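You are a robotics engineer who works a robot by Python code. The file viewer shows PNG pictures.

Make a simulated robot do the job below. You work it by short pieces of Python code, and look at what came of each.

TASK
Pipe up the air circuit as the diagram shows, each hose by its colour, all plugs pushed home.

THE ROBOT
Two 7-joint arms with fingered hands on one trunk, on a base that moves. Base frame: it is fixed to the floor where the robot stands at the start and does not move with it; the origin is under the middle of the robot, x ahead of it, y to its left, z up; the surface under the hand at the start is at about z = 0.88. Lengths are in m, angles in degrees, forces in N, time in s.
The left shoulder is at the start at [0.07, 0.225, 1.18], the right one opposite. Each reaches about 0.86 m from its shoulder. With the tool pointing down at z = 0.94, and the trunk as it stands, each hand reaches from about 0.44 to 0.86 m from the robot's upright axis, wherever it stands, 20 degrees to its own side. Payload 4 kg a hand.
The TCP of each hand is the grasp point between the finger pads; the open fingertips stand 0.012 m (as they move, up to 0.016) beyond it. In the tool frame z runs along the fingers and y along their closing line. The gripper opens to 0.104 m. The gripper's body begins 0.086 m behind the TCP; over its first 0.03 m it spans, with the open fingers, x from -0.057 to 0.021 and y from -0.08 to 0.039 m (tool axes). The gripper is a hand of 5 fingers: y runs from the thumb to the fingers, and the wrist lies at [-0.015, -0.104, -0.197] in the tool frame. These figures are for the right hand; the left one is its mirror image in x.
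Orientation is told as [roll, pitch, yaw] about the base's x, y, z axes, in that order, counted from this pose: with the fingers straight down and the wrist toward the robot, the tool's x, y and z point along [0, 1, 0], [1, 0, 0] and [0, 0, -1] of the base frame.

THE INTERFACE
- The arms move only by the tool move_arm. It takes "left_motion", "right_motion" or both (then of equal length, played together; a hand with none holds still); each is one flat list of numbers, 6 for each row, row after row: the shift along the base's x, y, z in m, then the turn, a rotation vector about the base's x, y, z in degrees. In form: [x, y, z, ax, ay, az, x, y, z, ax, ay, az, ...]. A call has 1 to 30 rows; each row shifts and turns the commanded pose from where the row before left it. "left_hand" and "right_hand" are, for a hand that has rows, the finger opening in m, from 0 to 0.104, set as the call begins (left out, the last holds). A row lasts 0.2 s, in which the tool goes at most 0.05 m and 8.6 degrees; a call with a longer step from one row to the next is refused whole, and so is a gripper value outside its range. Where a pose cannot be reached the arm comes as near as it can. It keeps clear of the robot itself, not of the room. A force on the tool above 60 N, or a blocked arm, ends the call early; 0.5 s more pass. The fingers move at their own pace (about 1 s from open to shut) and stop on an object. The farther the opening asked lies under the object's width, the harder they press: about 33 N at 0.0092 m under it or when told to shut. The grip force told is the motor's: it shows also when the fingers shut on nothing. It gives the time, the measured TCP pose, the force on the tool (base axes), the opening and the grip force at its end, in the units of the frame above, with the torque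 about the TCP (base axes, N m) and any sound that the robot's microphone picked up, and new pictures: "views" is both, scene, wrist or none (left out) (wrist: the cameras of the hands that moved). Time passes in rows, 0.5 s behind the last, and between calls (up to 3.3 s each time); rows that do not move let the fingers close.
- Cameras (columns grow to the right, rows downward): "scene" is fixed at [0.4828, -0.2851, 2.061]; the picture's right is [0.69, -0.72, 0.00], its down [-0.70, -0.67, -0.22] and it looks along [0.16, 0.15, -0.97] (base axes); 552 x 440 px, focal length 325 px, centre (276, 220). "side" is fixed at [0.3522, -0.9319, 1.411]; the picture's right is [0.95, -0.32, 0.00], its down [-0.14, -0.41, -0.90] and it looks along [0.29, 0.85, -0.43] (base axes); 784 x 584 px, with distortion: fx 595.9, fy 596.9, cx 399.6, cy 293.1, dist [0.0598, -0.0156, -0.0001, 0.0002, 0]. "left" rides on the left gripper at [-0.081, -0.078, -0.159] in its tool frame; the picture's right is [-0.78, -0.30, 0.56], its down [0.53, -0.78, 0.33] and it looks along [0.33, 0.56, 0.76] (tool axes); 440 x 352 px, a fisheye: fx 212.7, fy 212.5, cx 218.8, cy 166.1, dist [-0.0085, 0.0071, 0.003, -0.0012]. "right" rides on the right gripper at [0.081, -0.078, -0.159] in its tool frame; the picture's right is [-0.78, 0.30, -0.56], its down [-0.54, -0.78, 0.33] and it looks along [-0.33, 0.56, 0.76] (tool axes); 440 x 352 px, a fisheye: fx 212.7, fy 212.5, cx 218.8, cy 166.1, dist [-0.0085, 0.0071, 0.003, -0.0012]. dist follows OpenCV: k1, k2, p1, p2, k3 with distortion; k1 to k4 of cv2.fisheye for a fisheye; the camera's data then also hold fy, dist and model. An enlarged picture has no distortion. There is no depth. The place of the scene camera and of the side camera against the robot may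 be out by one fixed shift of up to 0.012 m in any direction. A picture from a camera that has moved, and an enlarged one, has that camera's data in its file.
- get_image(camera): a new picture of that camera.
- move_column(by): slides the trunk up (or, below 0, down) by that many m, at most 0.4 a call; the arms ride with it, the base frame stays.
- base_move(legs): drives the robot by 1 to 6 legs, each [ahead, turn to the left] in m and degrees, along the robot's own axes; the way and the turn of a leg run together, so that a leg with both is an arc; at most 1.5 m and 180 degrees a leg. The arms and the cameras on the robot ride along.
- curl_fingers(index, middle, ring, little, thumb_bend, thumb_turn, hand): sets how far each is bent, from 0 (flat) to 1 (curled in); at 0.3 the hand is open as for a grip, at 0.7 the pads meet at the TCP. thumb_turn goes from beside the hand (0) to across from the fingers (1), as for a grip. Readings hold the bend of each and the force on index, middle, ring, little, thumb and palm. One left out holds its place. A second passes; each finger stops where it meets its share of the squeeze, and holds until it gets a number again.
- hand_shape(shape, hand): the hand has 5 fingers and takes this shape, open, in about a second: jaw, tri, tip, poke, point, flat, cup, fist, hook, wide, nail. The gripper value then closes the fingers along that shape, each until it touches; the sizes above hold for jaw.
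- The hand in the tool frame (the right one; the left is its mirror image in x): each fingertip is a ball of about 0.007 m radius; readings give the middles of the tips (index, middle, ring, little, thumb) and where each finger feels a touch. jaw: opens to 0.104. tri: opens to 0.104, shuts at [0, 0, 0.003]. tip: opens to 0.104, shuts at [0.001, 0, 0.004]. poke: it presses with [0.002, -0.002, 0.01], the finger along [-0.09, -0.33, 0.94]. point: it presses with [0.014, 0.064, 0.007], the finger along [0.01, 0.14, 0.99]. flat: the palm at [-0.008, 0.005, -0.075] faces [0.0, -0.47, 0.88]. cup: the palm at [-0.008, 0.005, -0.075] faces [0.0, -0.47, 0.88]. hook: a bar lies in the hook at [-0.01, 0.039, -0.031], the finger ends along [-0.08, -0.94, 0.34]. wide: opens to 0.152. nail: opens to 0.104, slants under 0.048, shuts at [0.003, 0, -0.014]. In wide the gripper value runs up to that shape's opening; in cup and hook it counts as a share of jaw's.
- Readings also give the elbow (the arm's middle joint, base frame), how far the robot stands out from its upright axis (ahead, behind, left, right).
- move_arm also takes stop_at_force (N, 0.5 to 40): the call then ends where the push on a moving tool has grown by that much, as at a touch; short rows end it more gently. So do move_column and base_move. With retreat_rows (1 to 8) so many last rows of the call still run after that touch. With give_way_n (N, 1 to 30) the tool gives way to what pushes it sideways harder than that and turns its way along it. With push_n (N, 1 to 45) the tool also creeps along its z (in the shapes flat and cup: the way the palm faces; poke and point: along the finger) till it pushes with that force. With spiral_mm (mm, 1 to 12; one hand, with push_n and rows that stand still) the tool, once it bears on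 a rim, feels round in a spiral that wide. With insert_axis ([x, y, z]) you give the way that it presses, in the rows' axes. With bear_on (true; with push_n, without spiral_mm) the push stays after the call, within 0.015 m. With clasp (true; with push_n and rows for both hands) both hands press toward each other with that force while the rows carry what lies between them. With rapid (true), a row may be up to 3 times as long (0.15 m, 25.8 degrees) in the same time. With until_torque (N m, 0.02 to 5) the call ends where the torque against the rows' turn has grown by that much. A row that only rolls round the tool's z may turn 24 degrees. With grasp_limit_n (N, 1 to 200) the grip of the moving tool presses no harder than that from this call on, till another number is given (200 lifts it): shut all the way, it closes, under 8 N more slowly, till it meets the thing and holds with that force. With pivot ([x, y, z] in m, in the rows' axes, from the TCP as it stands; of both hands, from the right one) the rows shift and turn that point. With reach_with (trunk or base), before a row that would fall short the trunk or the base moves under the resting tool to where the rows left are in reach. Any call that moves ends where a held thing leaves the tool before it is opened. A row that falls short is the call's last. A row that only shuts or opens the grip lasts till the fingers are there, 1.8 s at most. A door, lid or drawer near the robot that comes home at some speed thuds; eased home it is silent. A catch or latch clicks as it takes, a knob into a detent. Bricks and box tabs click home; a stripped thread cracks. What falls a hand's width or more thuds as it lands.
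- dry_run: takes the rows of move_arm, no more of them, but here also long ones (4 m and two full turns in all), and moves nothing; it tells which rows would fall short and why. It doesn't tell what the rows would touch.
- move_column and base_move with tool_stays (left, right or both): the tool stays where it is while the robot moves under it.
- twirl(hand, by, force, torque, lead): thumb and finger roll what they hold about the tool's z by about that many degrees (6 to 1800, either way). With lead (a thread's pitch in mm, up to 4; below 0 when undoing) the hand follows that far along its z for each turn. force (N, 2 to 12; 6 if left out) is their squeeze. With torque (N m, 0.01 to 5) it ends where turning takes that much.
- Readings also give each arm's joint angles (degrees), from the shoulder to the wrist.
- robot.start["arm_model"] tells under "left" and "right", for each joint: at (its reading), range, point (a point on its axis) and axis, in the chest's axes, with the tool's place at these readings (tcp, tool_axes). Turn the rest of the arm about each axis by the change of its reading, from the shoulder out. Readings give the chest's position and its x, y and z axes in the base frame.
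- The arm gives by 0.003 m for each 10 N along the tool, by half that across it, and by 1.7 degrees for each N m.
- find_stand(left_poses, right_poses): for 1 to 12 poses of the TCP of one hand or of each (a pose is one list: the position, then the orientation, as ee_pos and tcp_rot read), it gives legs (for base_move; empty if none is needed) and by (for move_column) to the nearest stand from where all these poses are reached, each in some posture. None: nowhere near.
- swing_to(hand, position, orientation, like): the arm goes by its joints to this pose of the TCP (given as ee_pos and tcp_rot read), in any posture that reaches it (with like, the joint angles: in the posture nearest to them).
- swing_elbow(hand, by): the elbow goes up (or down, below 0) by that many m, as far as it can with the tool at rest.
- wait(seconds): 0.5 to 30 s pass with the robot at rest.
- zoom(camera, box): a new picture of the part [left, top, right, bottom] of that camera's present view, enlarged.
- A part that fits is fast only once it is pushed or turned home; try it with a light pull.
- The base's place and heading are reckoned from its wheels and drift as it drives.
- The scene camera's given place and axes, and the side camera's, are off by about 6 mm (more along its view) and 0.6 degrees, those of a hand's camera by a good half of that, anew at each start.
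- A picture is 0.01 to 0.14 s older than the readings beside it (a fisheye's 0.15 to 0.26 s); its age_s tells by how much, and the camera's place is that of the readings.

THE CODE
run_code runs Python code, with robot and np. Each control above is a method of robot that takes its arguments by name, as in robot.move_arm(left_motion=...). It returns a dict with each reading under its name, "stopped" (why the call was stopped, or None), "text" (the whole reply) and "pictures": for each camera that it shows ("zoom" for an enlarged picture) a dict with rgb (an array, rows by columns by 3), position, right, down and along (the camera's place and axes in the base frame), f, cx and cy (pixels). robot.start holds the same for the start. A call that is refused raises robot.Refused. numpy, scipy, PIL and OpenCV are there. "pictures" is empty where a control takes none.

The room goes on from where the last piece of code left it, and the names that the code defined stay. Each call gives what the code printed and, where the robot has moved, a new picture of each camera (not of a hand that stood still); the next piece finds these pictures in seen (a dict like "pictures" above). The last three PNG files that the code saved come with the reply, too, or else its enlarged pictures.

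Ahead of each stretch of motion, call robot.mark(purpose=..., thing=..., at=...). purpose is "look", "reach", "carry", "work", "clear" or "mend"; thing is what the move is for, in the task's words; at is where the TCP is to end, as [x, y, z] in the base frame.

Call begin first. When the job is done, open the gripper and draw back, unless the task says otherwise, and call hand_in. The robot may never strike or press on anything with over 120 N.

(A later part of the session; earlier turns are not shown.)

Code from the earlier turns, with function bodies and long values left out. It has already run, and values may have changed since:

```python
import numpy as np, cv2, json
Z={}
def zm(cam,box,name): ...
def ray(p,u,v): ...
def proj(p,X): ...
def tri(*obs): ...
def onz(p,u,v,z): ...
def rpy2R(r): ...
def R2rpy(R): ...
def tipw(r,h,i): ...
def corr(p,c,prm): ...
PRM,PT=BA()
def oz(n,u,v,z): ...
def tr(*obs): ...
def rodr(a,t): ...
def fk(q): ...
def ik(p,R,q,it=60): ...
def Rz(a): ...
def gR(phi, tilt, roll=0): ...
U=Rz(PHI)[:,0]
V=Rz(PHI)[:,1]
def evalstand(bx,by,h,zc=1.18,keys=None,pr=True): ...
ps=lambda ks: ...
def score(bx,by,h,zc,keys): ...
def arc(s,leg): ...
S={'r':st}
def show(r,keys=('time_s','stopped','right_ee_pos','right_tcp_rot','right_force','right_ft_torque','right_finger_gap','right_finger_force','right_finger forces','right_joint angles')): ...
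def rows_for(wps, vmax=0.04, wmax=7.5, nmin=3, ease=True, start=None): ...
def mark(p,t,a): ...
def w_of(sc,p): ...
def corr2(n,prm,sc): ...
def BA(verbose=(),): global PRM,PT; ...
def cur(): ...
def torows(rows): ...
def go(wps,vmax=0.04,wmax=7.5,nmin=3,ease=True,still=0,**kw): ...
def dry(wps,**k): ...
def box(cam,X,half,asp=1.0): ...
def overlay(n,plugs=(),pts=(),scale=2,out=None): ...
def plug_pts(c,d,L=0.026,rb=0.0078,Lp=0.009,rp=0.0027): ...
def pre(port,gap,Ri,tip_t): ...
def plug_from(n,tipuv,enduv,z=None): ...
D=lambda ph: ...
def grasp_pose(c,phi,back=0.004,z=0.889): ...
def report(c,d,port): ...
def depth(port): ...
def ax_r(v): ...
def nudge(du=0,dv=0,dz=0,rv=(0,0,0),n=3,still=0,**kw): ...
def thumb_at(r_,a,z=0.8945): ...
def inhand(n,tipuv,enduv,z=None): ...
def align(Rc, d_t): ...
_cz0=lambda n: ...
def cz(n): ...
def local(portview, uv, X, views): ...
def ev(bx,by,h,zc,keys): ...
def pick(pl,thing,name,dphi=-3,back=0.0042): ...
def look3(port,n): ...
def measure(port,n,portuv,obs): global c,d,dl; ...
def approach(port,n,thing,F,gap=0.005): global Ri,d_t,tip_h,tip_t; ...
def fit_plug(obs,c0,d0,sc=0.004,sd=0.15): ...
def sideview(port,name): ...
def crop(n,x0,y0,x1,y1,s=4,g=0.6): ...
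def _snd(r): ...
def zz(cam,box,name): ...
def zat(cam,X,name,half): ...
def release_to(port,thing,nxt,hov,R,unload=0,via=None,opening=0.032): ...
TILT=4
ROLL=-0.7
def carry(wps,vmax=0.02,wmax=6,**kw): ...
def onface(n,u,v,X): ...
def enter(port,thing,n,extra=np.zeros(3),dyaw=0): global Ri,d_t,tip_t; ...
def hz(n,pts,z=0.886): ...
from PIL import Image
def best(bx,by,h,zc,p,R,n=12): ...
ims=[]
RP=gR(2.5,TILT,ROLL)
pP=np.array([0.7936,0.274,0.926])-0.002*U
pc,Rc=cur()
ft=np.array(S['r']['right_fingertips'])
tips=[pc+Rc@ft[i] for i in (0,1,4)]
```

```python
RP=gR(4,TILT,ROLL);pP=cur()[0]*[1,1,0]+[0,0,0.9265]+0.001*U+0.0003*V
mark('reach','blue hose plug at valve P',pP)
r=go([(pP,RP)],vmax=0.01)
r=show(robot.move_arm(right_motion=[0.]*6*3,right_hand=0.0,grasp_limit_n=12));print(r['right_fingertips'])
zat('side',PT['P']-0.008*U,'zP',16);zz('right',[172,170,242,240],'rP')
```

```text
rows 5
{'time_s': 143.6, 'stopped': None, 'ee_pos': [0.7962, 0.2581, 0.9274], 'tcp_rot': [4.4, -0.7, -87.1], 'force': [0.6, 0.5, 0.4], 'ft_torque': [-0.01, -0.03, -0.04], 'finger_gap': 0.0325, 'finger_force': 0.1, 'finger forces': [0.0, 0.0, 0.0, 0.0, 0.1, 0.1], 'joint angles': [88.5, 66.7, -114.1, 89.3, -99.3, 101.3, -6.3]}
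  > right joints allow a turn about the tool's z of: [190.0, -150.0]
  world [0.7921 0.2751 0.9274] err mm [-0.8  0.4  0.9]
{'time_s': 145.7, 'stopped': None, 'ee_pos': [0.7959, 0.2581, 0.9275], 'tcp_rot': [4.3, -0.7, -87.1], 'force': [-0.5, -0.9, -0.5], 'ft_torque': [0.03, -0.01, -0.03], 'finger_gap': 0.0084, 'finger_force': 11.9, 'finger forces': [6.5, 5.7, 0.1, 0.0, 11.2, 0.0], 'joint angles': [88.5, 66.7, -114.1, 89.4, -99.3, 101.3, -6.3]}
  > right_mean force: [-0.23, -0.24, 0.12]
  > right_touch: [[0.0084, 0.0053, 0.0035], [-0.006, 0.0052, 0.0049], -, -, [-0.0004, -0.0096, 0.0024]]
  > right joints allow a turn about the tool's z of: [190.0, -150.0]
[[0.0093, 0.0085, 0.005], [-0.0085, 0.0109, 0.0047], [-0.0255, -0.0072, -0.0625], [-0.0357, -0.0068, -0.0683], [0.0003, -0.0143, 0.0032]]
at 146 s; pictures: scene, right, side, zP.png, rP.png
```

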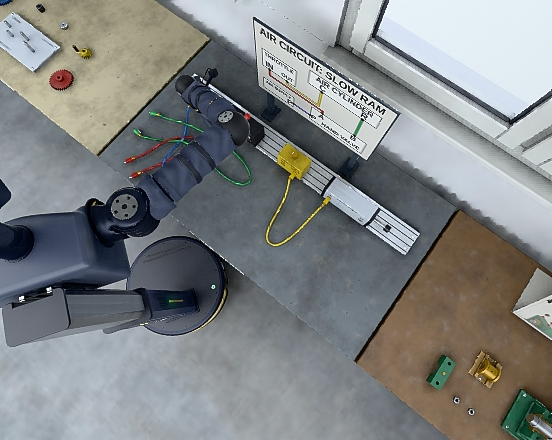

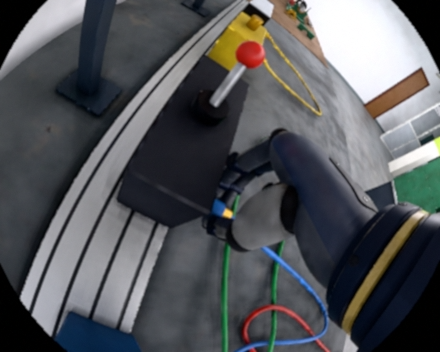

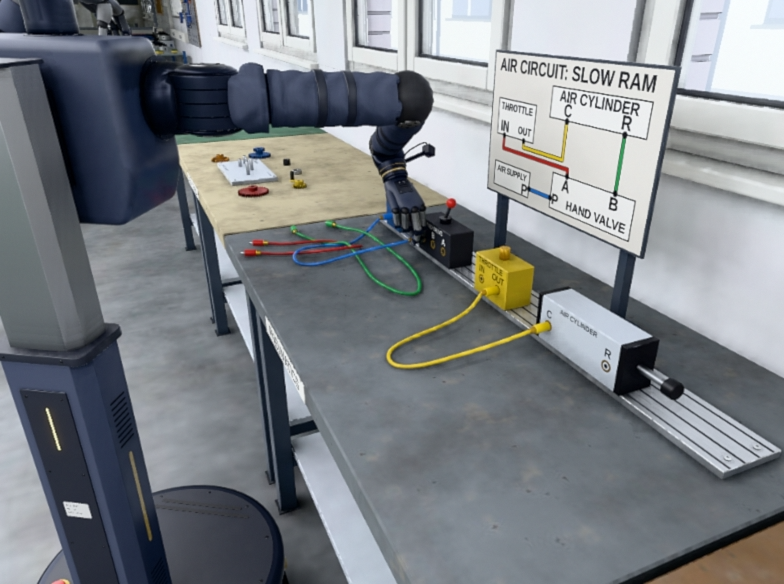

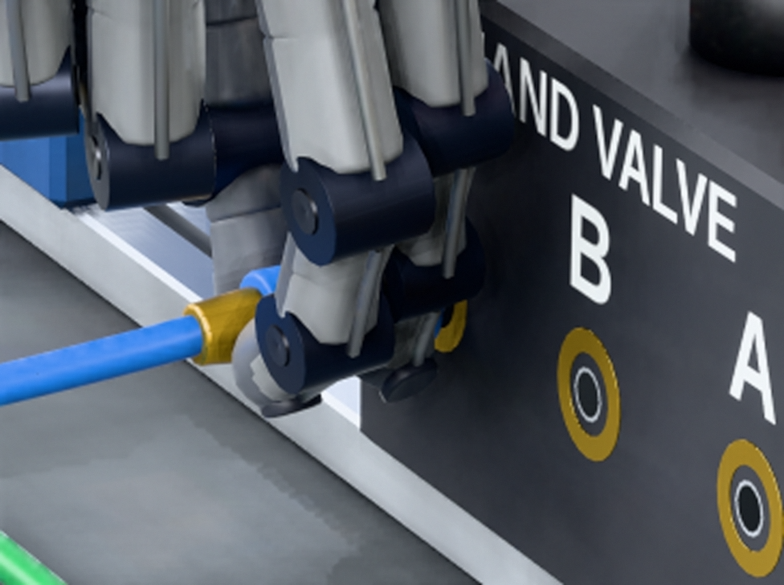

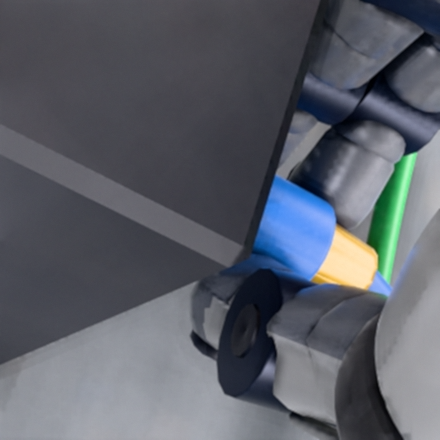

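```python
mark('work','blue hose plug at valve P',cur()[0]+0.003*U)
r=nudge(du=11,n=6,still=2,grasp_limit_n=20,stop_at_force=16);print(r['right_fingertips'],cur()[0])
zat('side',PT['P']-0.008*U,'zP2',16);zz('right',[172,170,242,240],'rP2')
```

```text
{'time_s': 147.7, 'stopped': "stopped in row 7 (right hand): the force on the tool changed by as much as was asked; the commanded pose now lies on the row's line, as far along as the tool got", 'ee_pos': [0.7978, 0.2564, 0.9257], 'tcp_rot': [3.5, -0.9, -87.1], 'force': [-5.1, -0.8, 0.7], 'ft_torque': [-0.01, 0.01, -0.03], 'finger_gap': 0.0061, 'finger_force': 20.0, 'finger forces': [11.5, 8.6, 0.0, 0.1, 20.0, 0.0], 'joint angles': [88.1, 66.2, -114.7, 87.7, -98.8, 100.4, -7.6]}
  > right_touch: [[0.0086, 0.0036, 0.0045], [-0.0098, 0.0034, 0.0032], -, -, [-0.0012, -0.0101, 0.0024]]
  > right joints allow a turn about the tool's z of: [190.0, -150.0]
  > stopped in row 7 (right hand): the force on the tool changed by as much as was asked; the commanded pose now lies on the row's line, as far along as the tool got
[[0.0099, 0.0077, 0.0038], [-0.0108, 0.0079, 0.004], [-0.0245, -0.0039, -0.0661], [-0.0365, -0.0063, -0.0713], [-0.0021, -0.0143, 0.0028]] [0.7938 0.2734 0.9257]
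at 148 s; pictures: scene, side, zP2.png, rP2.png
```

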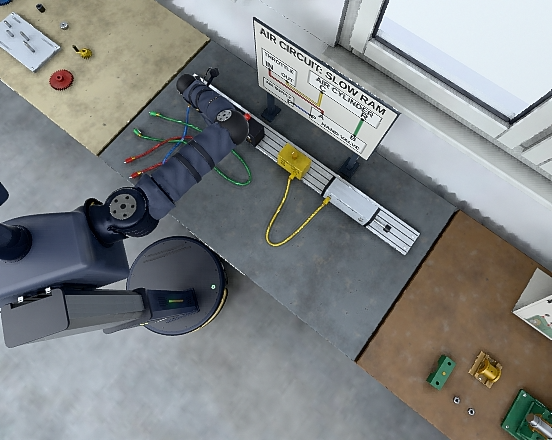

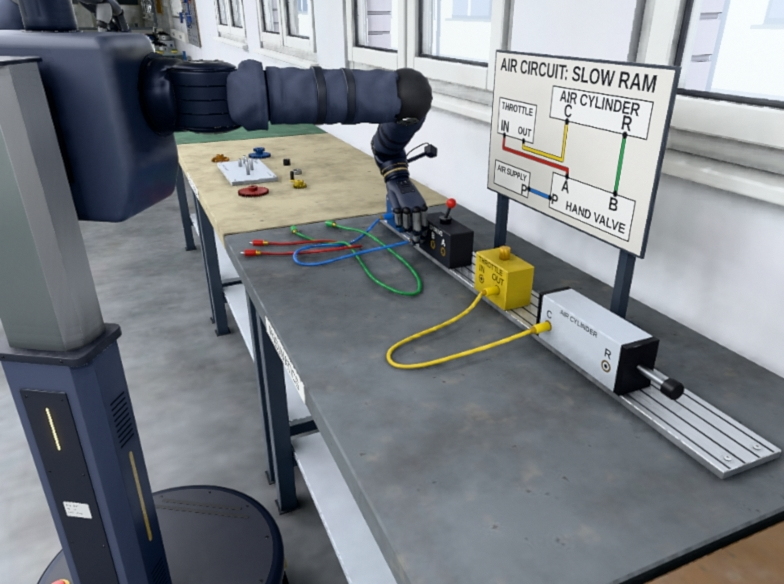

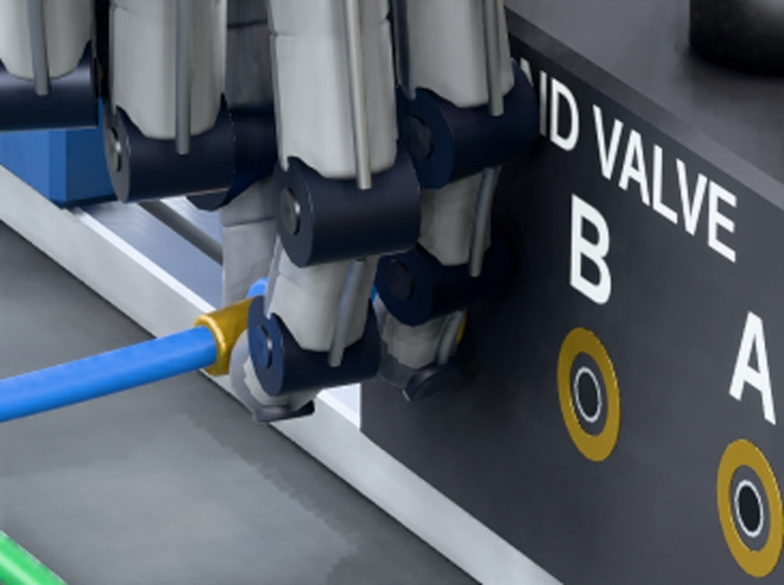

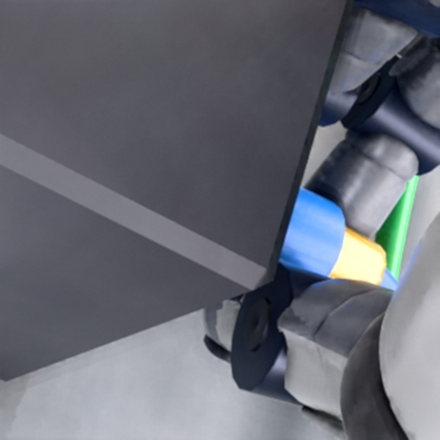

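```python
print({k:v.round(4).tolist() for k,v in PT.items()})
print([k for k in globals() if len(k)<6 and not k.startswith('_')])
for n in ['zP','zP2']: overlay(n,[(PT['P']-0.0137*U,U)],[PT['P'],PT['B']],scale=1)
Image.fromarray(np.hstack([cv2.resize(Z[n]['rgb'],None,fx=2,fy=2,interpolation=cv2.INTER_CUBIC) for n in ['rP','rP2']])).save('cmp.png')
```

```text
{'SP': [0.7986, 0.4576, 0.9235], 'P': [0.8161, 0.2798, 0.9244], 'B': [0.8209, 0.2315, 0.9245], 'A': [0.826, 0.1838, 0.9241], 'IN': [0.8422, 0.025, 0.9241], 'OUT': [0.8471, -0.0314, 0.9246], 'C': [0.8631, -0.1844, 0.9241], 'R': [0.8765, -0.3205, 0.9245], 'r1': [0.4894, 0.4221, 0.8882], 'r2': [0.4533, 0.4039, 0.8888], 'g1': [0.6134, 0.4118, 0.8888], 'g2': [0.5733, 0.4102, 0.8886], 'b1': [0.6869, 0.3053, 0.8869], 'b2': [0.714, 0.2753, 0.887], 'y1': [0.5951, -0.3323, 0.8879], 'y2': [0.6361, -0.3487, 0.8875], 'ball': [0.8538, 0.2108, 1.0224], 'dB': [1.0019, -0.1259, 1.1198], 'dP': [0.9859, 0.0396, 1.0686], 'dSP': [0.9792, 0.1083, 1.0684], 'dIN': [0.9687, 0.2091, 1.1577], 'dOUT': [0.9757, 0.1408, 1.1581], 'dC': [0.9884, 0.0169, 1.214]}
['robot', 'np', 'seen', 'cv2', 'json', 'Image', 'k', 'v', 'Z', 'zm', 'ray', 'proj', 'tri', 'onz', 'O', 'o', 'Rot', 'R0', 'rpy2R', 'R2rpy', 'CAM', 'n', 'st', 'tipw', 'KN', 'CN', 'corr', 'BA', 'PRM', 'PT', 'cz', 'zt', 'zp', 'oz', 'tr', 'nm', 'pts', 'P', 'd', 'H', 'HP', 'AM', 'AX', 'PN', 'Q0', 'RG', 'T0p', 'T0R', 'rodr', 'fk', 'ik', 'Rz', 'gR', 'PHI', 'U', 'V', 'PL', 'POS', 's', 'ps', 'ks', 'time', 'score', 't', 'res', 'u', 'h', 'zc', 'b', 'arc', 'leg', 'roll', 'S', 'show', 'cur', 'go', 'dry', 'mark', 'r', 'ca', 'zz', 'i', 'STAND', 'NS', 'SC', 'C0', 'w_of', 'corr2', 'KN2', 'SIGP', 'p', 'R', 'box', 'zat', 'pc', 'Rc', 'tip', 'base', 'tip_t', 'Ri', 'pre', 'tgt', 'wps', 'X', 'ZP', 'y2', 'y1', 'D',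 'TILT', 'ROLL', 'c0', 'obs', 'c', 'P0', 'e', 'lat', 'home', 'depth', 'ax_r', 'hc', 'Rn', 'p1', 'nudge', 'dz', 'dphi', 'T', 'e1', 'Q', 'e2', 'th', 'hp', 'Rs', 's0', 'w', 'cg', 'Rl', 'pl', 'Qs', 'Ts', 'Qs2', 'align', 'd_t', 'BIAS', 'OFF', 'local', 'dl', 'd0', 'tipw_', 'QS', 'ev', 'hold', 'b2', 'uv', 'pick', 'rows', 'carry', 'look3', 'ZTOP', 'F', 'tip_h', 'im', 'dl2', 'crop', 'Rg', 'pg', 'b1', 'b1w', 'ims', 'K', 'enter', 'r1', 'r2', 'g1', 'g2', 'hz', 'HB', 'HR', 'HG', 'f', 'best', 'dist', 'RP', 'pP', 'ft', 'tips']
at 148 s; pictures: zP_o.png, zP2_o.png, cmp.png
```

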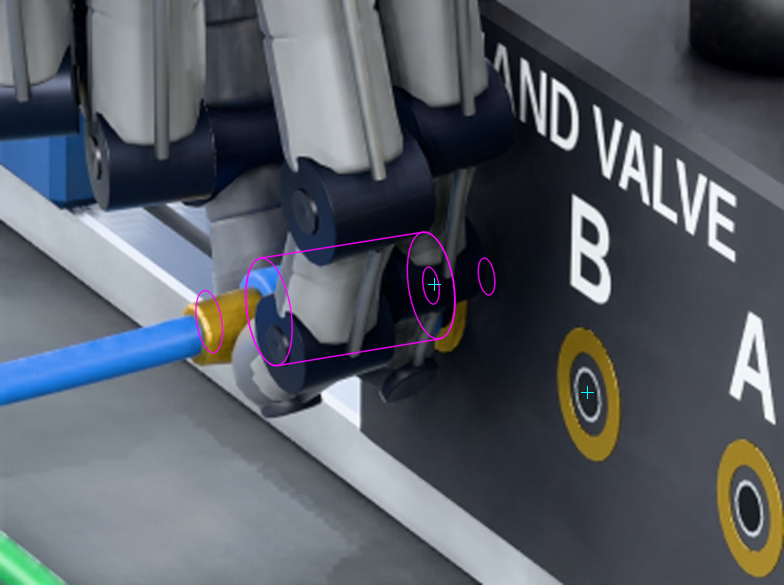

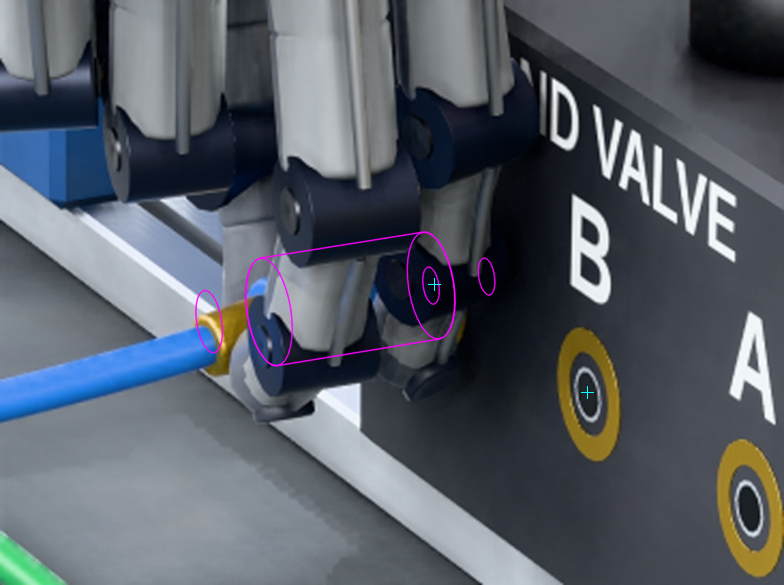

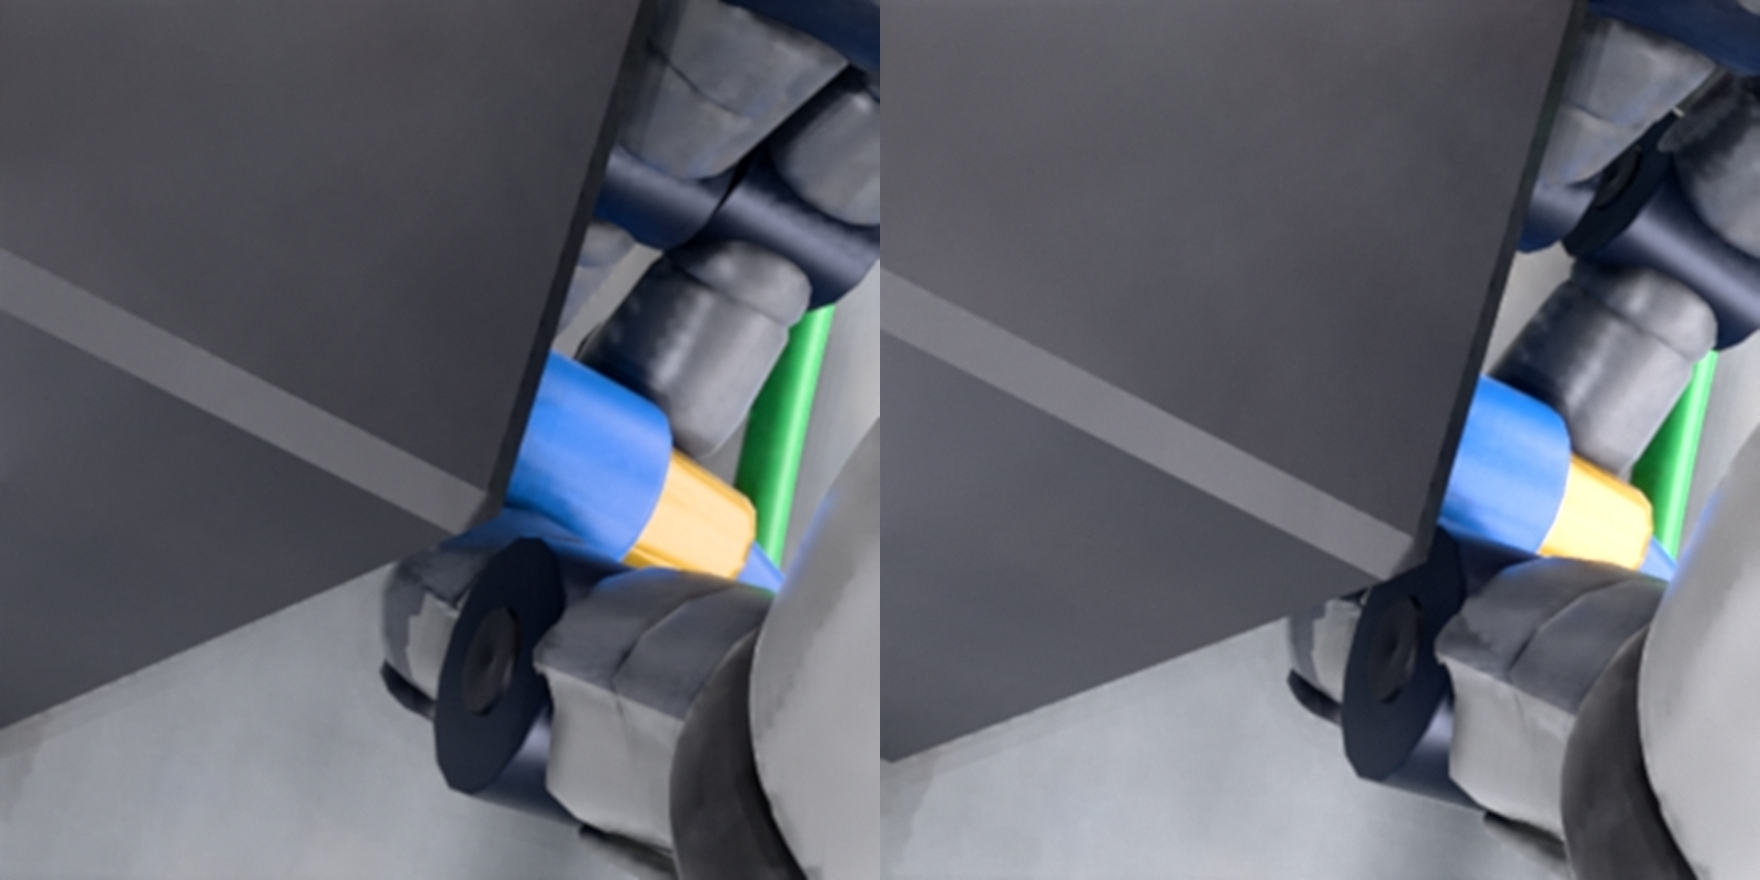

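```python
r=nudge(du=10,dv=3.5,dz=3,n=5,still=3);print(r['right_fingertips'],cur()[0])
zat('side',PT['P']-0.008*U,'zP3',16);zz('right',[172,170,242,240],'rP3');overlay('zP3',[(PT['P']-0.0137*U,U)],[PT['P'],PT['B']],scale=1)
```

```text
{'time_s': 149.4, 'stopped': None, 'ee_pos': [0.8013, 0.2565, 0.9264], 'tcp_rot': [3.1, -1.2, -87.5], 'force': [-22.0, -8.8, -2.5], 'ft_torque': [0.02, -0.04, -0.25], 'finger_gap': 0.0044, 'finger_force': 19.8, 'finger forces': [18.4, 14.6, 0.0, 0.1, 18.9, 0.1], 'joint angles': [87.8, 65.5, -114.6, 85.8, -98.2, 100.7, -8.8]}
  > right_mean force: [-21.17, -7.8, -1.39]
  > right_touch: [[0.0106, 0.004, 0.0036], [-0.0078, 0.0052, 0.0044], -, -, [-0.0018, -0.0086, 0.0032]]
  > right joints allow a turn about the tool's z of: [190.0, -140.0]
  > heard: snap
[[0.0099, 0.0078, 0.0054], [-0.0099, 0.0088, 0.0041], [-0.0245, -0.0039, -0.0661], [-0.0365, -0.0063, -0.0713], [-0.0027, -0.0137, 0.003]] [0.7972 0.2736 0.9264]
at 149 s; pictures: scene, side, zP3.png, rP3.png, zP3_o.png
```

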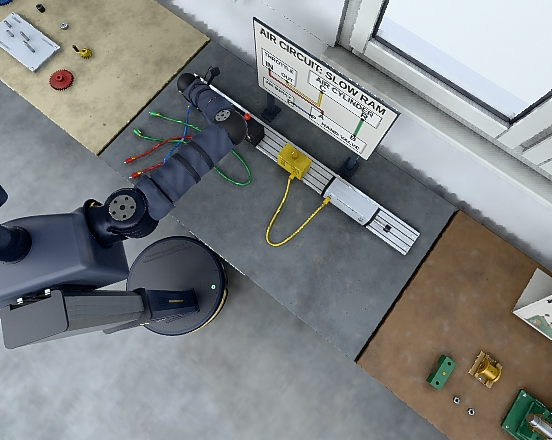

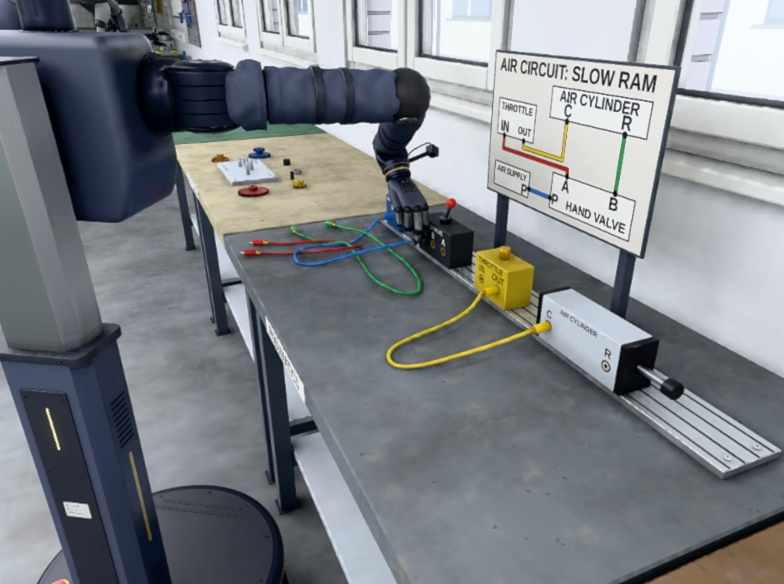

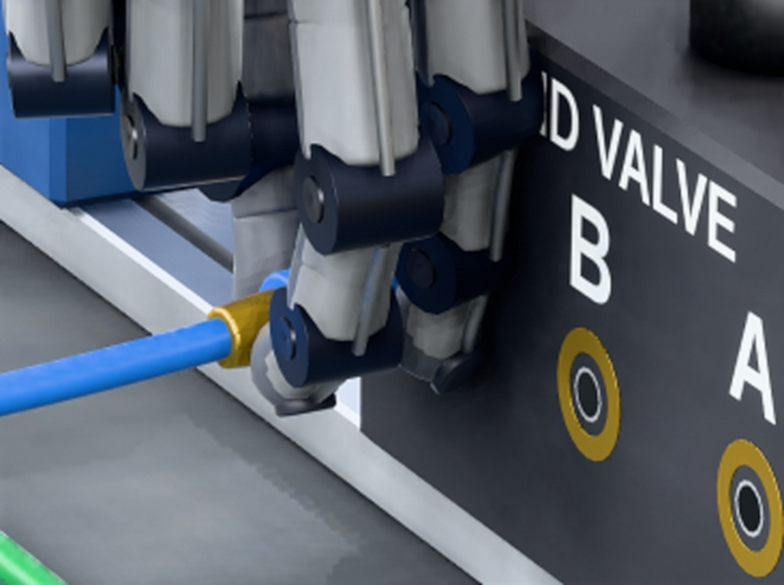

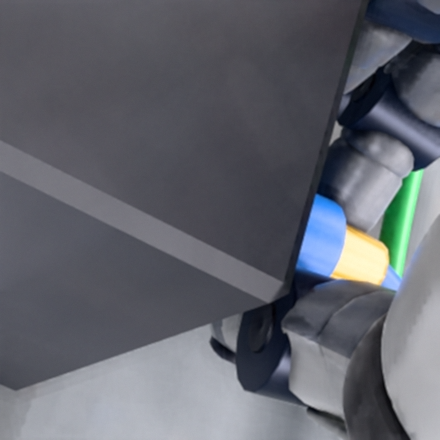

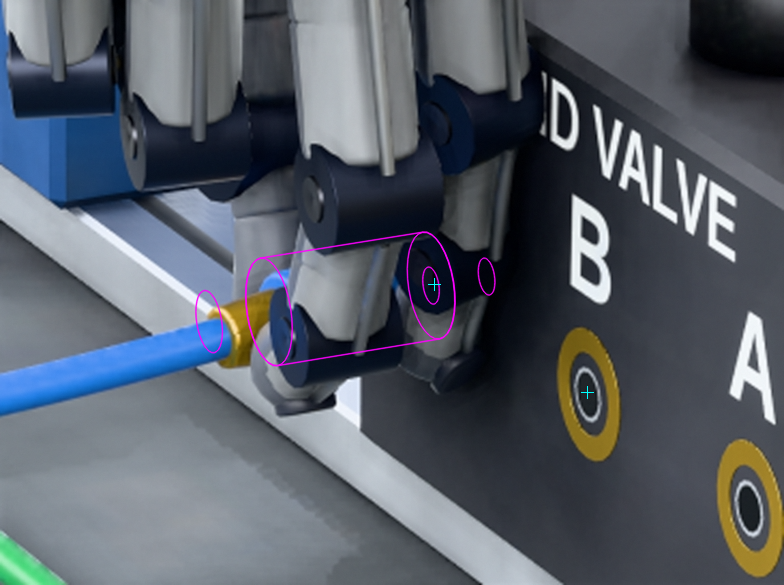

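```python
zat('scene',np.array([0.73,0.12,0.885]),'ga',22);zat('side',np.array([0.73,0.12,0.885]),'gs',40);zat('right',np.array([0.73,0.10,0.885]),'gw',40)
```

```text
at 149 s; pictures: ga.png, gs.png, gw.png
```

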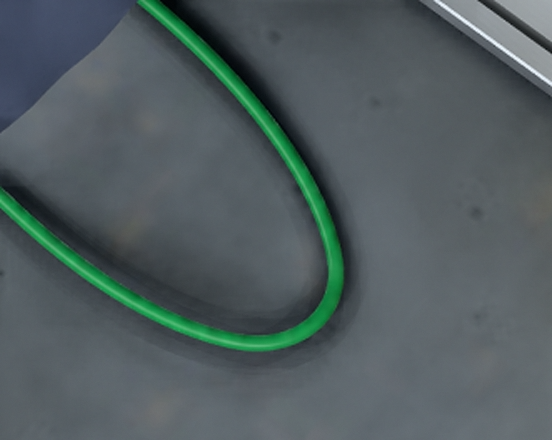

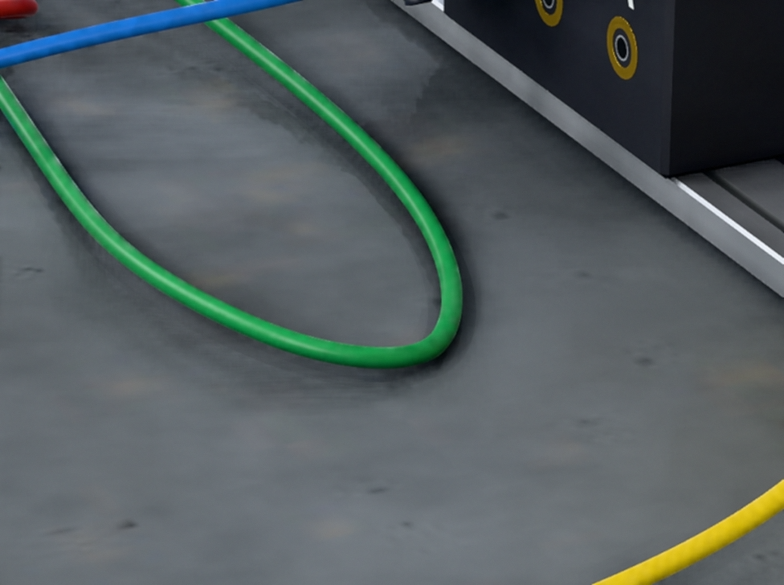

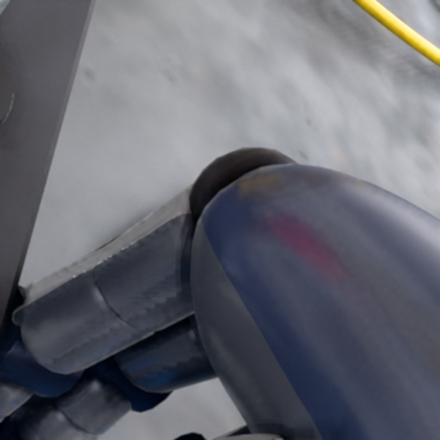

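```python
from scipy.ndimage import distance_transform_edt,map_coordinates
def cmask(n,col):
    a=Z[n]['rgb'].astype(int);r_,g_,b_=a[...,0],a[...,1],a[...,2]
    return {'g':(g_>r_+30)&(g_>b_+15),'r':(r_>g_+45)&(r_>b_+40)&(g_<b_+25),'b':(b_>r_+50),'y':(r_>b_+70)&(g_>b_+60)}[col]
def hose3(na,nb,col,uvs,zs=np.arange(0.880,0.935,0.0005)):
    Da=distance_transform_edt(cmask(na,col));Db=distance_transform_edt(cmask(nb,col));out=[]
    for uv in uvs:
        X=np.array([oz(na,*uv,z) for z in zs]);q=np.array([proj(cz(nb),x) for x in X])
        s=map_coordinates(Db,[q[:,1],q[:,0]],order=1);i=s.argmax();out.append(X[i]);print(uv,X[i].round(4),s[i].round(1))
    return np.array(out)
GA=hose3('ga','gs','g',[(100,280),(180,325),(240,342),(280,341),(305,330),(325,310),(336,280),(325,220),(280,140)])
```

```text
(100, 280) [0.6658 0.148  0.8915] 10.4
(180, 325) [0.6737 0.1127 0.8935] 11.0
(240, 342) [0.6845 0.0919 0.893 ] 10.9
(280, 341) [0.6955 0.0819 0.891 ] 10.8
(305, 330) [0.7056 0.079  0.8885] 11.0
(325, 310) [0.7169 0.0799 0.886 ] 10.9
(336, 280) [0.7288 0.086  0.884 ] 10.6
(325, 220) [0.7429 0.1057 0.885 ] 11.0
(280, 140) [0.7547 0.142  0.8825] 10.9
at 149 s; pictures: none, as the robot has not moved
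```

```python
GAP=np.array([0.705,0.0795,0.8912]);RA=gR(3,TILT,ROLL)
pc,Rc=cur()
w=[(pc-0.014*U+[0,0,0.024],Rc),(GAP+[0.01,0.06,0.05],RA),(GAP,RA),(np.array([0.68,-0.05,0.94]),RA),(np.array([0.60,-0.27,0.94]),RA)]
dry(w,vmax=0.04)
w=[(np.array([0.75,0.0,0.96]),RA),(PT['R']-0.02*U+[0,0,0.005],gR(5,TILT,ROLL))]
dry(w,vmax=0.04)
for nm,p,R in [('pull',np.array([0.60,-0.27,0.94]),RA),('R',PT['R']-0.02*U,gR(5,4)),('IN',PT['IN']-0.02*U,gR(5,4)),('A',PT['A']-0.02*U,gR(5,4)),('g',np.array([0.70,0.2,0.89]),gR(85,4))]:
    q,err,m,pts=ik(Rz(-62.4)@(p-np.array([.151,.161,1.26])),Rz(-62.4)@R,[88,65,-114,86,-98,100,-9]);print(nm,round(err*1e3,1),round(m),q.round(0),(Rz(62.4)@pts[3]+[.151,.161,1.26]).round(2))
```

```text
rows 18
every row is in reach
right fingertips at the last pose, as now bent (base frame): [[0.615, -0.287, 0.938], [0.594, -0.289, 0.937], [0.573, -0.276, 1.005], [0.561, -0.275, 1.009], [0.6, -0.265, 0.938]]
rows 18
every row is in reach
right fingertips at the last pose, as now bent (base frame): [[0.871, -0.344, 0.927], [0.85, -0.346, 0.926], [0.829, -0.334, 0.995], [0.816, -0.333, 0.999], [0.855, -0.323, 0.928]]
pull 0.0 8 [  40.  139. -134.  119. -146.   35.   -9.] [ 0.51 -0.13  1.44]
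R 0.0 23 [  76.  122. -124.   62. -104.   51.  -75.] [ 0.57 -0.16  1.29]
IN 0.0 34 [  42.  106.  -81.  104. -109.   81.  -24.] [ 0.65 -0.07  1.32]
A 0.0 13 [  69.   85.  -93.  100. -109.  102.  -14.] [0.69 0.01 1.24]
g 0.0 3 [  41.   98.  -90.  135. -161.   72.  -45.] [ 0.67 -0.05  1.28]
at 149 s; pictures: scene, side
```

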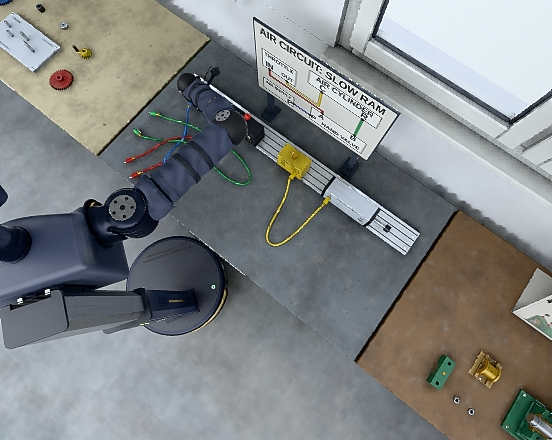

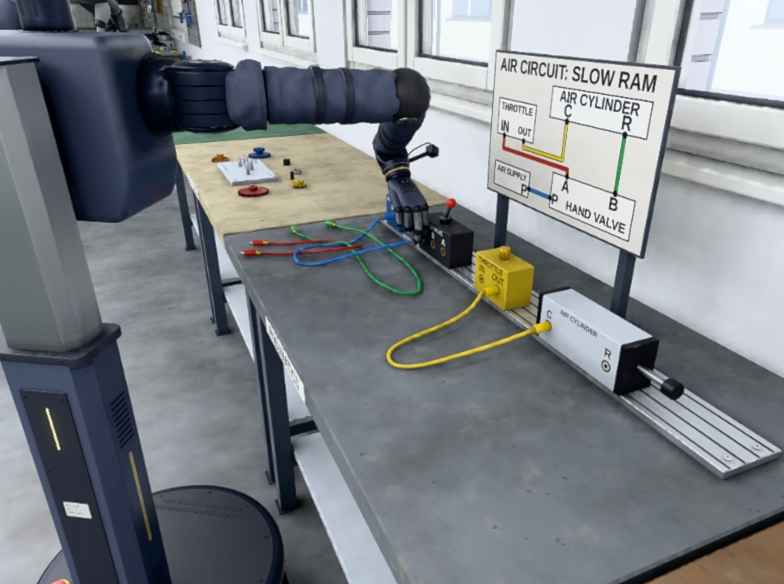

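```python
pc,Rc=cur()
mark('clear','blue hose plug at valve P',pc-0.02*U+[0,0,0.025])
r=nudge(du=-10,dv=-3,dz=-1,n=2,right_hand=0.028)
pc,Rc=cur()
mark('reach','green hose',GAP)
r=go([(pc-0.012*U+[0,0,0.026],Rc),(GAP+[0.02,0.07,0.055],RA),(GAP+[0,0,0.022],RA)],vmax=0.035)
zz('right',[152,150,262,260],'gw');overlay('gw',[],list(GA));zat('side',PT['P']-0.008*U,'zP',14)
```

```text
{'time_s': 150.3, 'stopped': None, 'ee_pos': [0.8014, 0.2581, 0.9264], 'tcp_rot': [3.7, -0.8, -87.1], 'force': [-1.1, 0.2, 0.3], 'ft_torque': [-0.01, 0.0, -0.05], 'finger_gap': 0.0153, 'finger_force': 0.0, 'finger forces': [1.6, 0.0, 0.0, 0.1, 0.0, 0.0], 'joint angles': [88.0, 66.3, -114.4, 87.6, -99.1, 100.7, -7.6]}
  > right_touch: [[0.0187, 0.0198, -0.0085], -, -, -, -]
  > right joints allow a turn about the tool's z of: [190.0, -150.0]
rows 10
{'time_s': 152.8, 'stopped': None, 'ee_pos': [0.706, 0.0624, 0.9127], 'tcp_rot': [4.0, -0.6, -87.9], 'force': [1.5, 0.1, 0.3], 'ft_torque': [0.02, 0.0, 0.03], 'finger_gap': 0.0259, 'finger_force': 0.0, 'finger forces': [0.0, 0.0, 0.0, 0.0, 0.0, 0.0], 'joint angles': [82.1, 101.0, -117.0, 123.5, -115.1, 98.1, -1.1]}
  > right joints allow a turn about the tool's z of: [200.0, -60.0]
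  world [0.7055 0.0778 0.9127] err mm [ 0.5 -1.7 -0.5]
at 153 s; pictures: scene, right, left, side, gw.png, gw_o.png, zP.png
```

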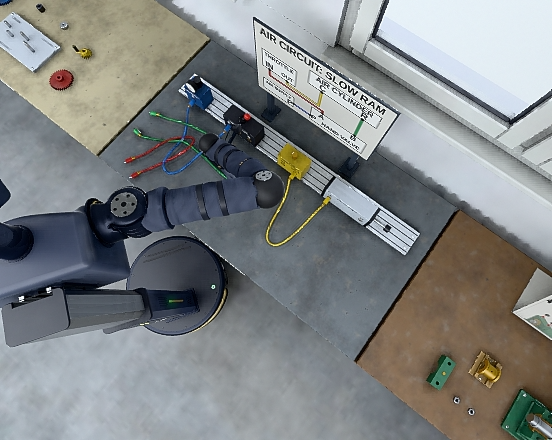

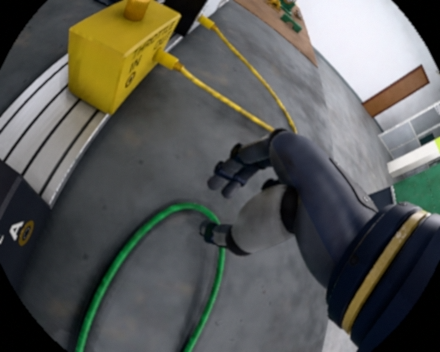

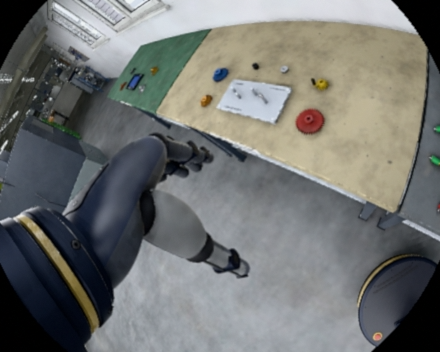

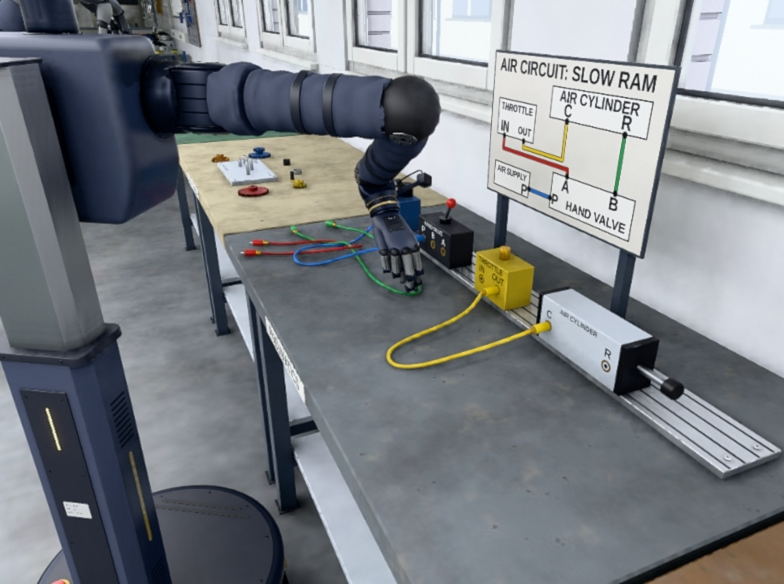

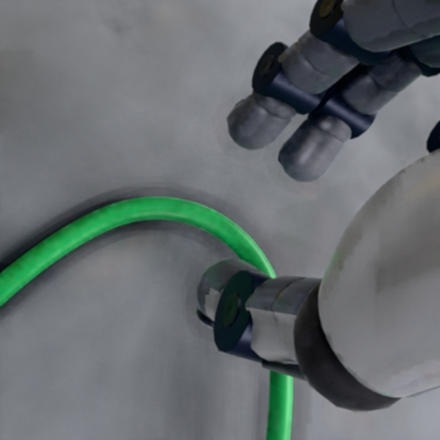

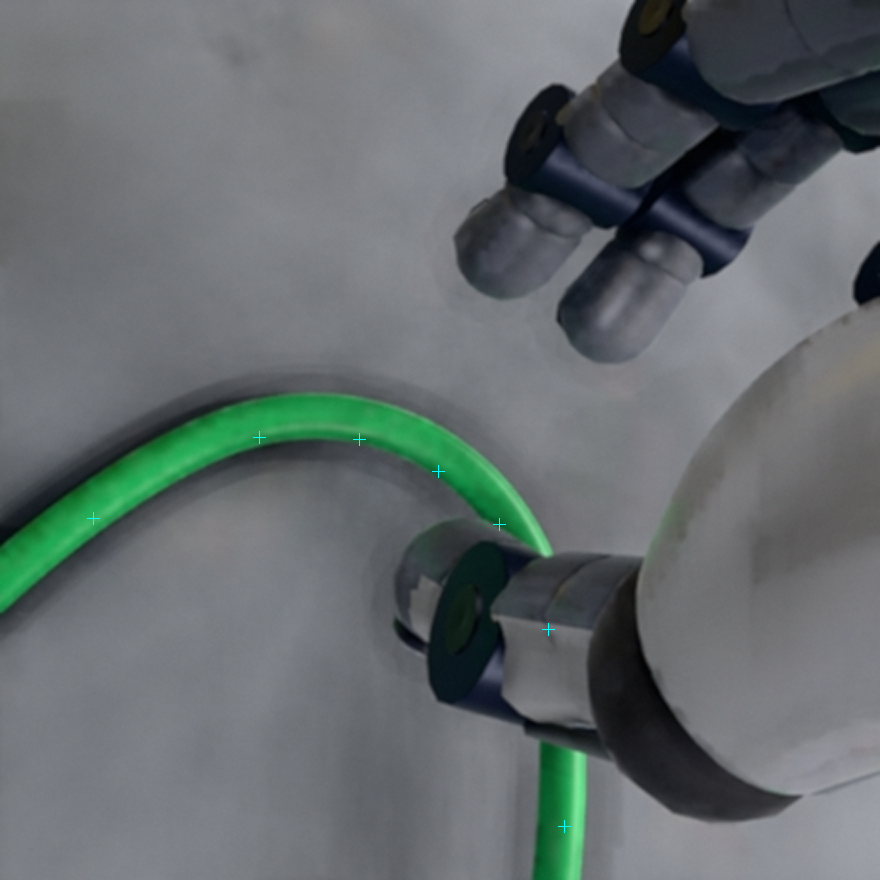

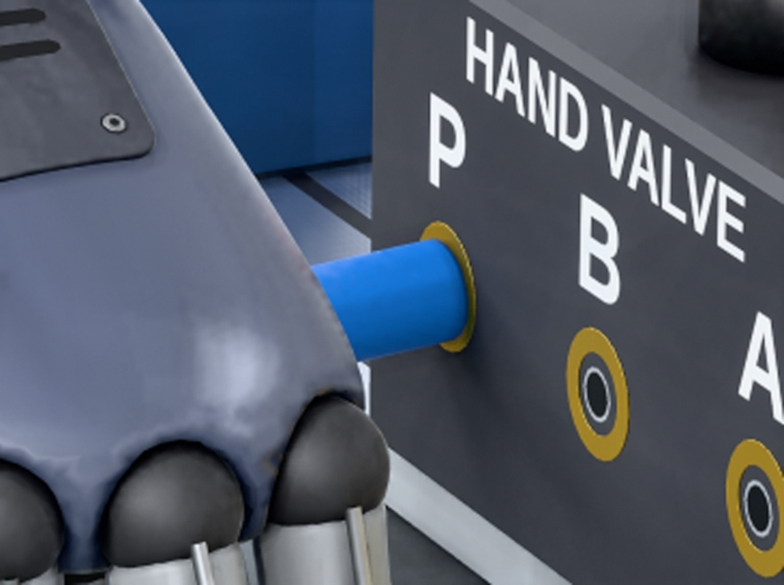

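```python
p=np.array([0.7045,0.0765,0.8908])
mark('reach','green hose',p)
r=go([(p+[0,0,0.009],RA),(p,RA)],vmax=0.008,stop_at_force=2.5)
r=show(robot.move_arm(right_motion=[0.]*6*3,right_hand=0.0,grasp_limit_n=8));print(r['right_fingertips'],cur()[0])
zz('right',[172,170,242,240],'gw');zat('side',cur()[0],'gs',20)
```

```text
rows 5
{'time_s': 154.7, 'stopped': "stopped in row 5 (right hand): the force on the tool changed by as much as was asked; the commanded pose now lies on the row's line, as far along as the tool got", 'ee_pos': [0.704, 0.0612, 0.8924], 'tcp_rot': [3.9, -0.6, -88.0], 'force': [1.1, -0.4, 0.4], 'ft_torque': [-0.01, -0.01, 0.01], 'finger_gap': 0.0259, 'finger_force': 0.0, 'finger forces': [0.0, 0.4, 0.0, 0.0, 0.3, 0.0], 'joint angles': [80.0, 98.5, -119.3, 121.5, -115.9, 94.1, 0.8]}
  > right_touch: [-, [-0.0135, 0.0185, 0.012], -, -, -]
  > right joints allow a turn about the tool's z of: [340.0, -60.0]
  > stopped in row 5 (right hand): the force on the tool changed by as much as was asked; the commanded pose now lies on the row's line, as far along as the tool got
  world [0.7035 0.0766 0.8924] err mm [-1.   0.1  1.6]
{'time_s': 155.8, 'stopped': None, 'ee_pos': [0.7048, 0.0623, 0.8929], 'tcp_rot': [4.0, -0.6, -88.0], 'force': [-0.2, 0.3, 2.2], 'ft_torque': [0.03, -0.03, -0.05], 'finger_gap': 0.0003, 'finger_force': 0.1, 'finger forces': [0.1, 0.0, 0.0, 0.0, 2.7, 0.0], 'joint angles': [80.1, 98.6, -119.3, 121.6, -115.9, 94.1, 0.8]}
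  > right_mean force: [-0.14, -0.08, 1.08]
  > right_touch: [-, -, -, -, [0.0042, -0.0145, 0.0124]]
  > right joints allow a turn about the tool's z of: [340.0, -60.0]
[[0.0107, 0.0051, 0.005], [-0.0091, 0.0069, 0.0038], [-0.0246, -0.0073, -0.0546], [-0.0371, -0.008, -0.062], [0.0003, -0.0113, 0.0056]] [0.7043 0.0777 0.8929]
at 156 s; pictures: scene, right, side, gw.png, gs.png
```

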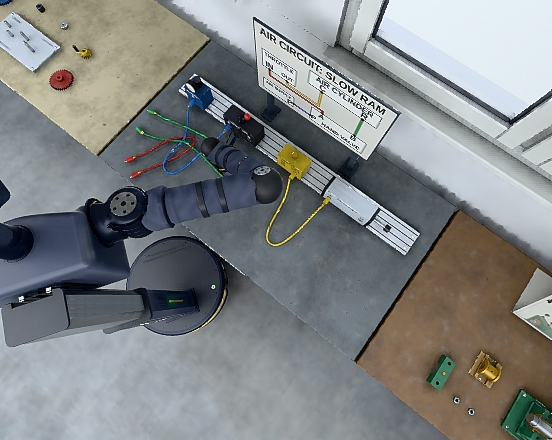

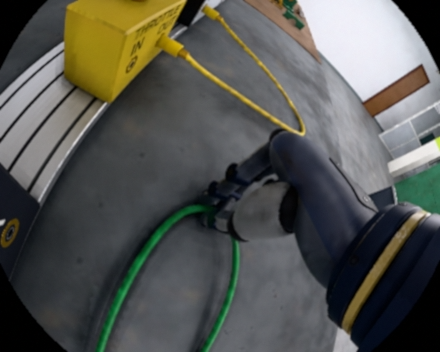

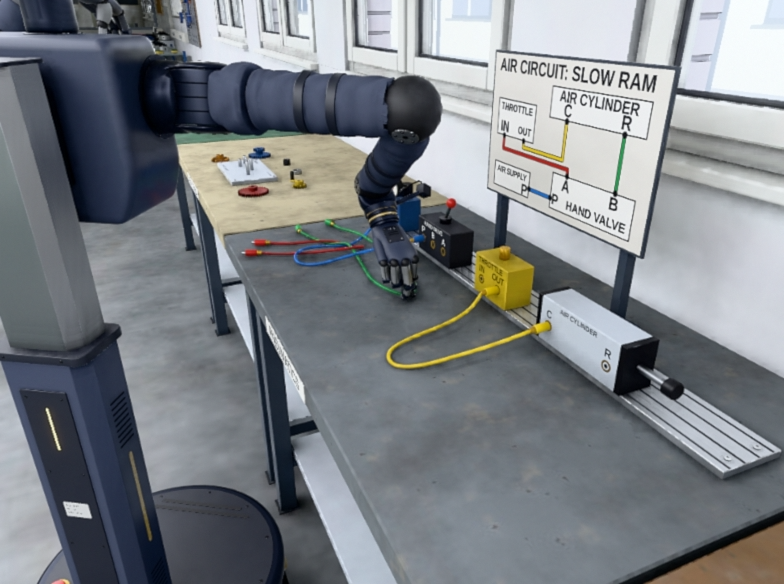

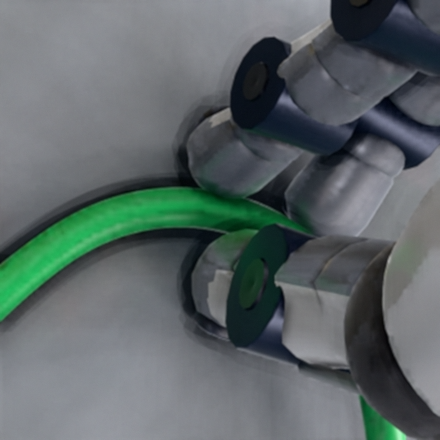

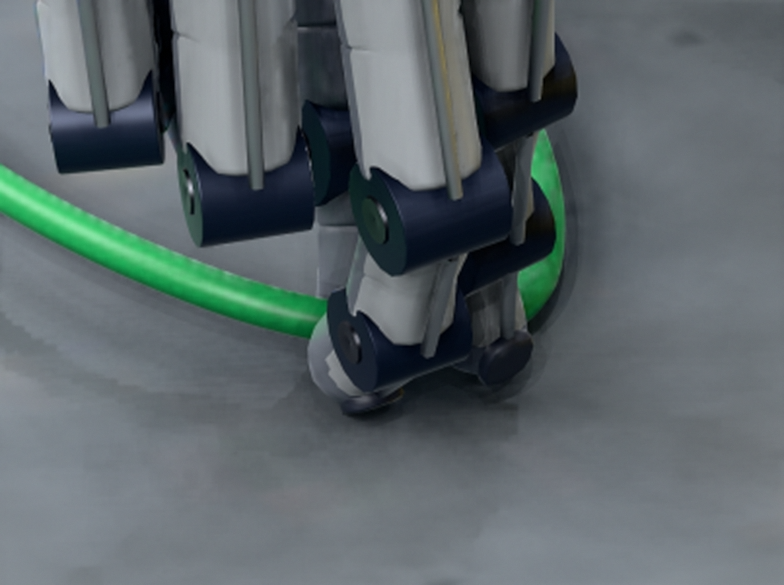

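```python
print(S['r']['right_bend'])
b=S['r']['right_bend']
r=show(robot.curl_fingers(index=b[0]+0.05,middle=b[1]+0.05,thumb_bend=b[4]+0.05,hand='right'));print(r['right_fingertips'],r['right_bend'])
zz('right',[172,170,242,240],'gw');zat('side',cur()[0],'gs',20)
```

```text
[0.67, 0.69, 0.95, 0.96, 0.7, 1.0]
{'time_s': 157.8, 'stopped': None, 'ee_pos': [0.7049, 0.0621, 0.8927], 'tcp_rot': [4.0, -0.6, -88.0], 'force': [0.8, 1.2, 1.7], 'ft_torque': [0.01, 0.0, 0.02], 'finger_gap': 0.0048, 'finger_force': 0.8, 'finger forces': [0.0, 0.1, 0.0, 0.0, 1.3, 0.1], 'joint angles': [80.0, 98.7, -119.3, 121.6, -116.0, 94.1, 0.8]}
  > right_mean force: [0.27, 0.84, 2.14]
  > right_touch: [-, -, -, -, [0.0024, -0.015, 0.0133]]
[[0.0092, 0.0076, 0.005], [-0.0106, 0.0066, 0.0029], [-0.0256, -0.0076, -0.0618], [-0.0356, -0.0082, -0.0676], [-0.0005, -0.0109, 0.0039]] [0.65, 0.7, 0.99, 1.0, 0.7, 1.0]
at 158 s; pictures: scene, right, side, gw.png, gs.png
```

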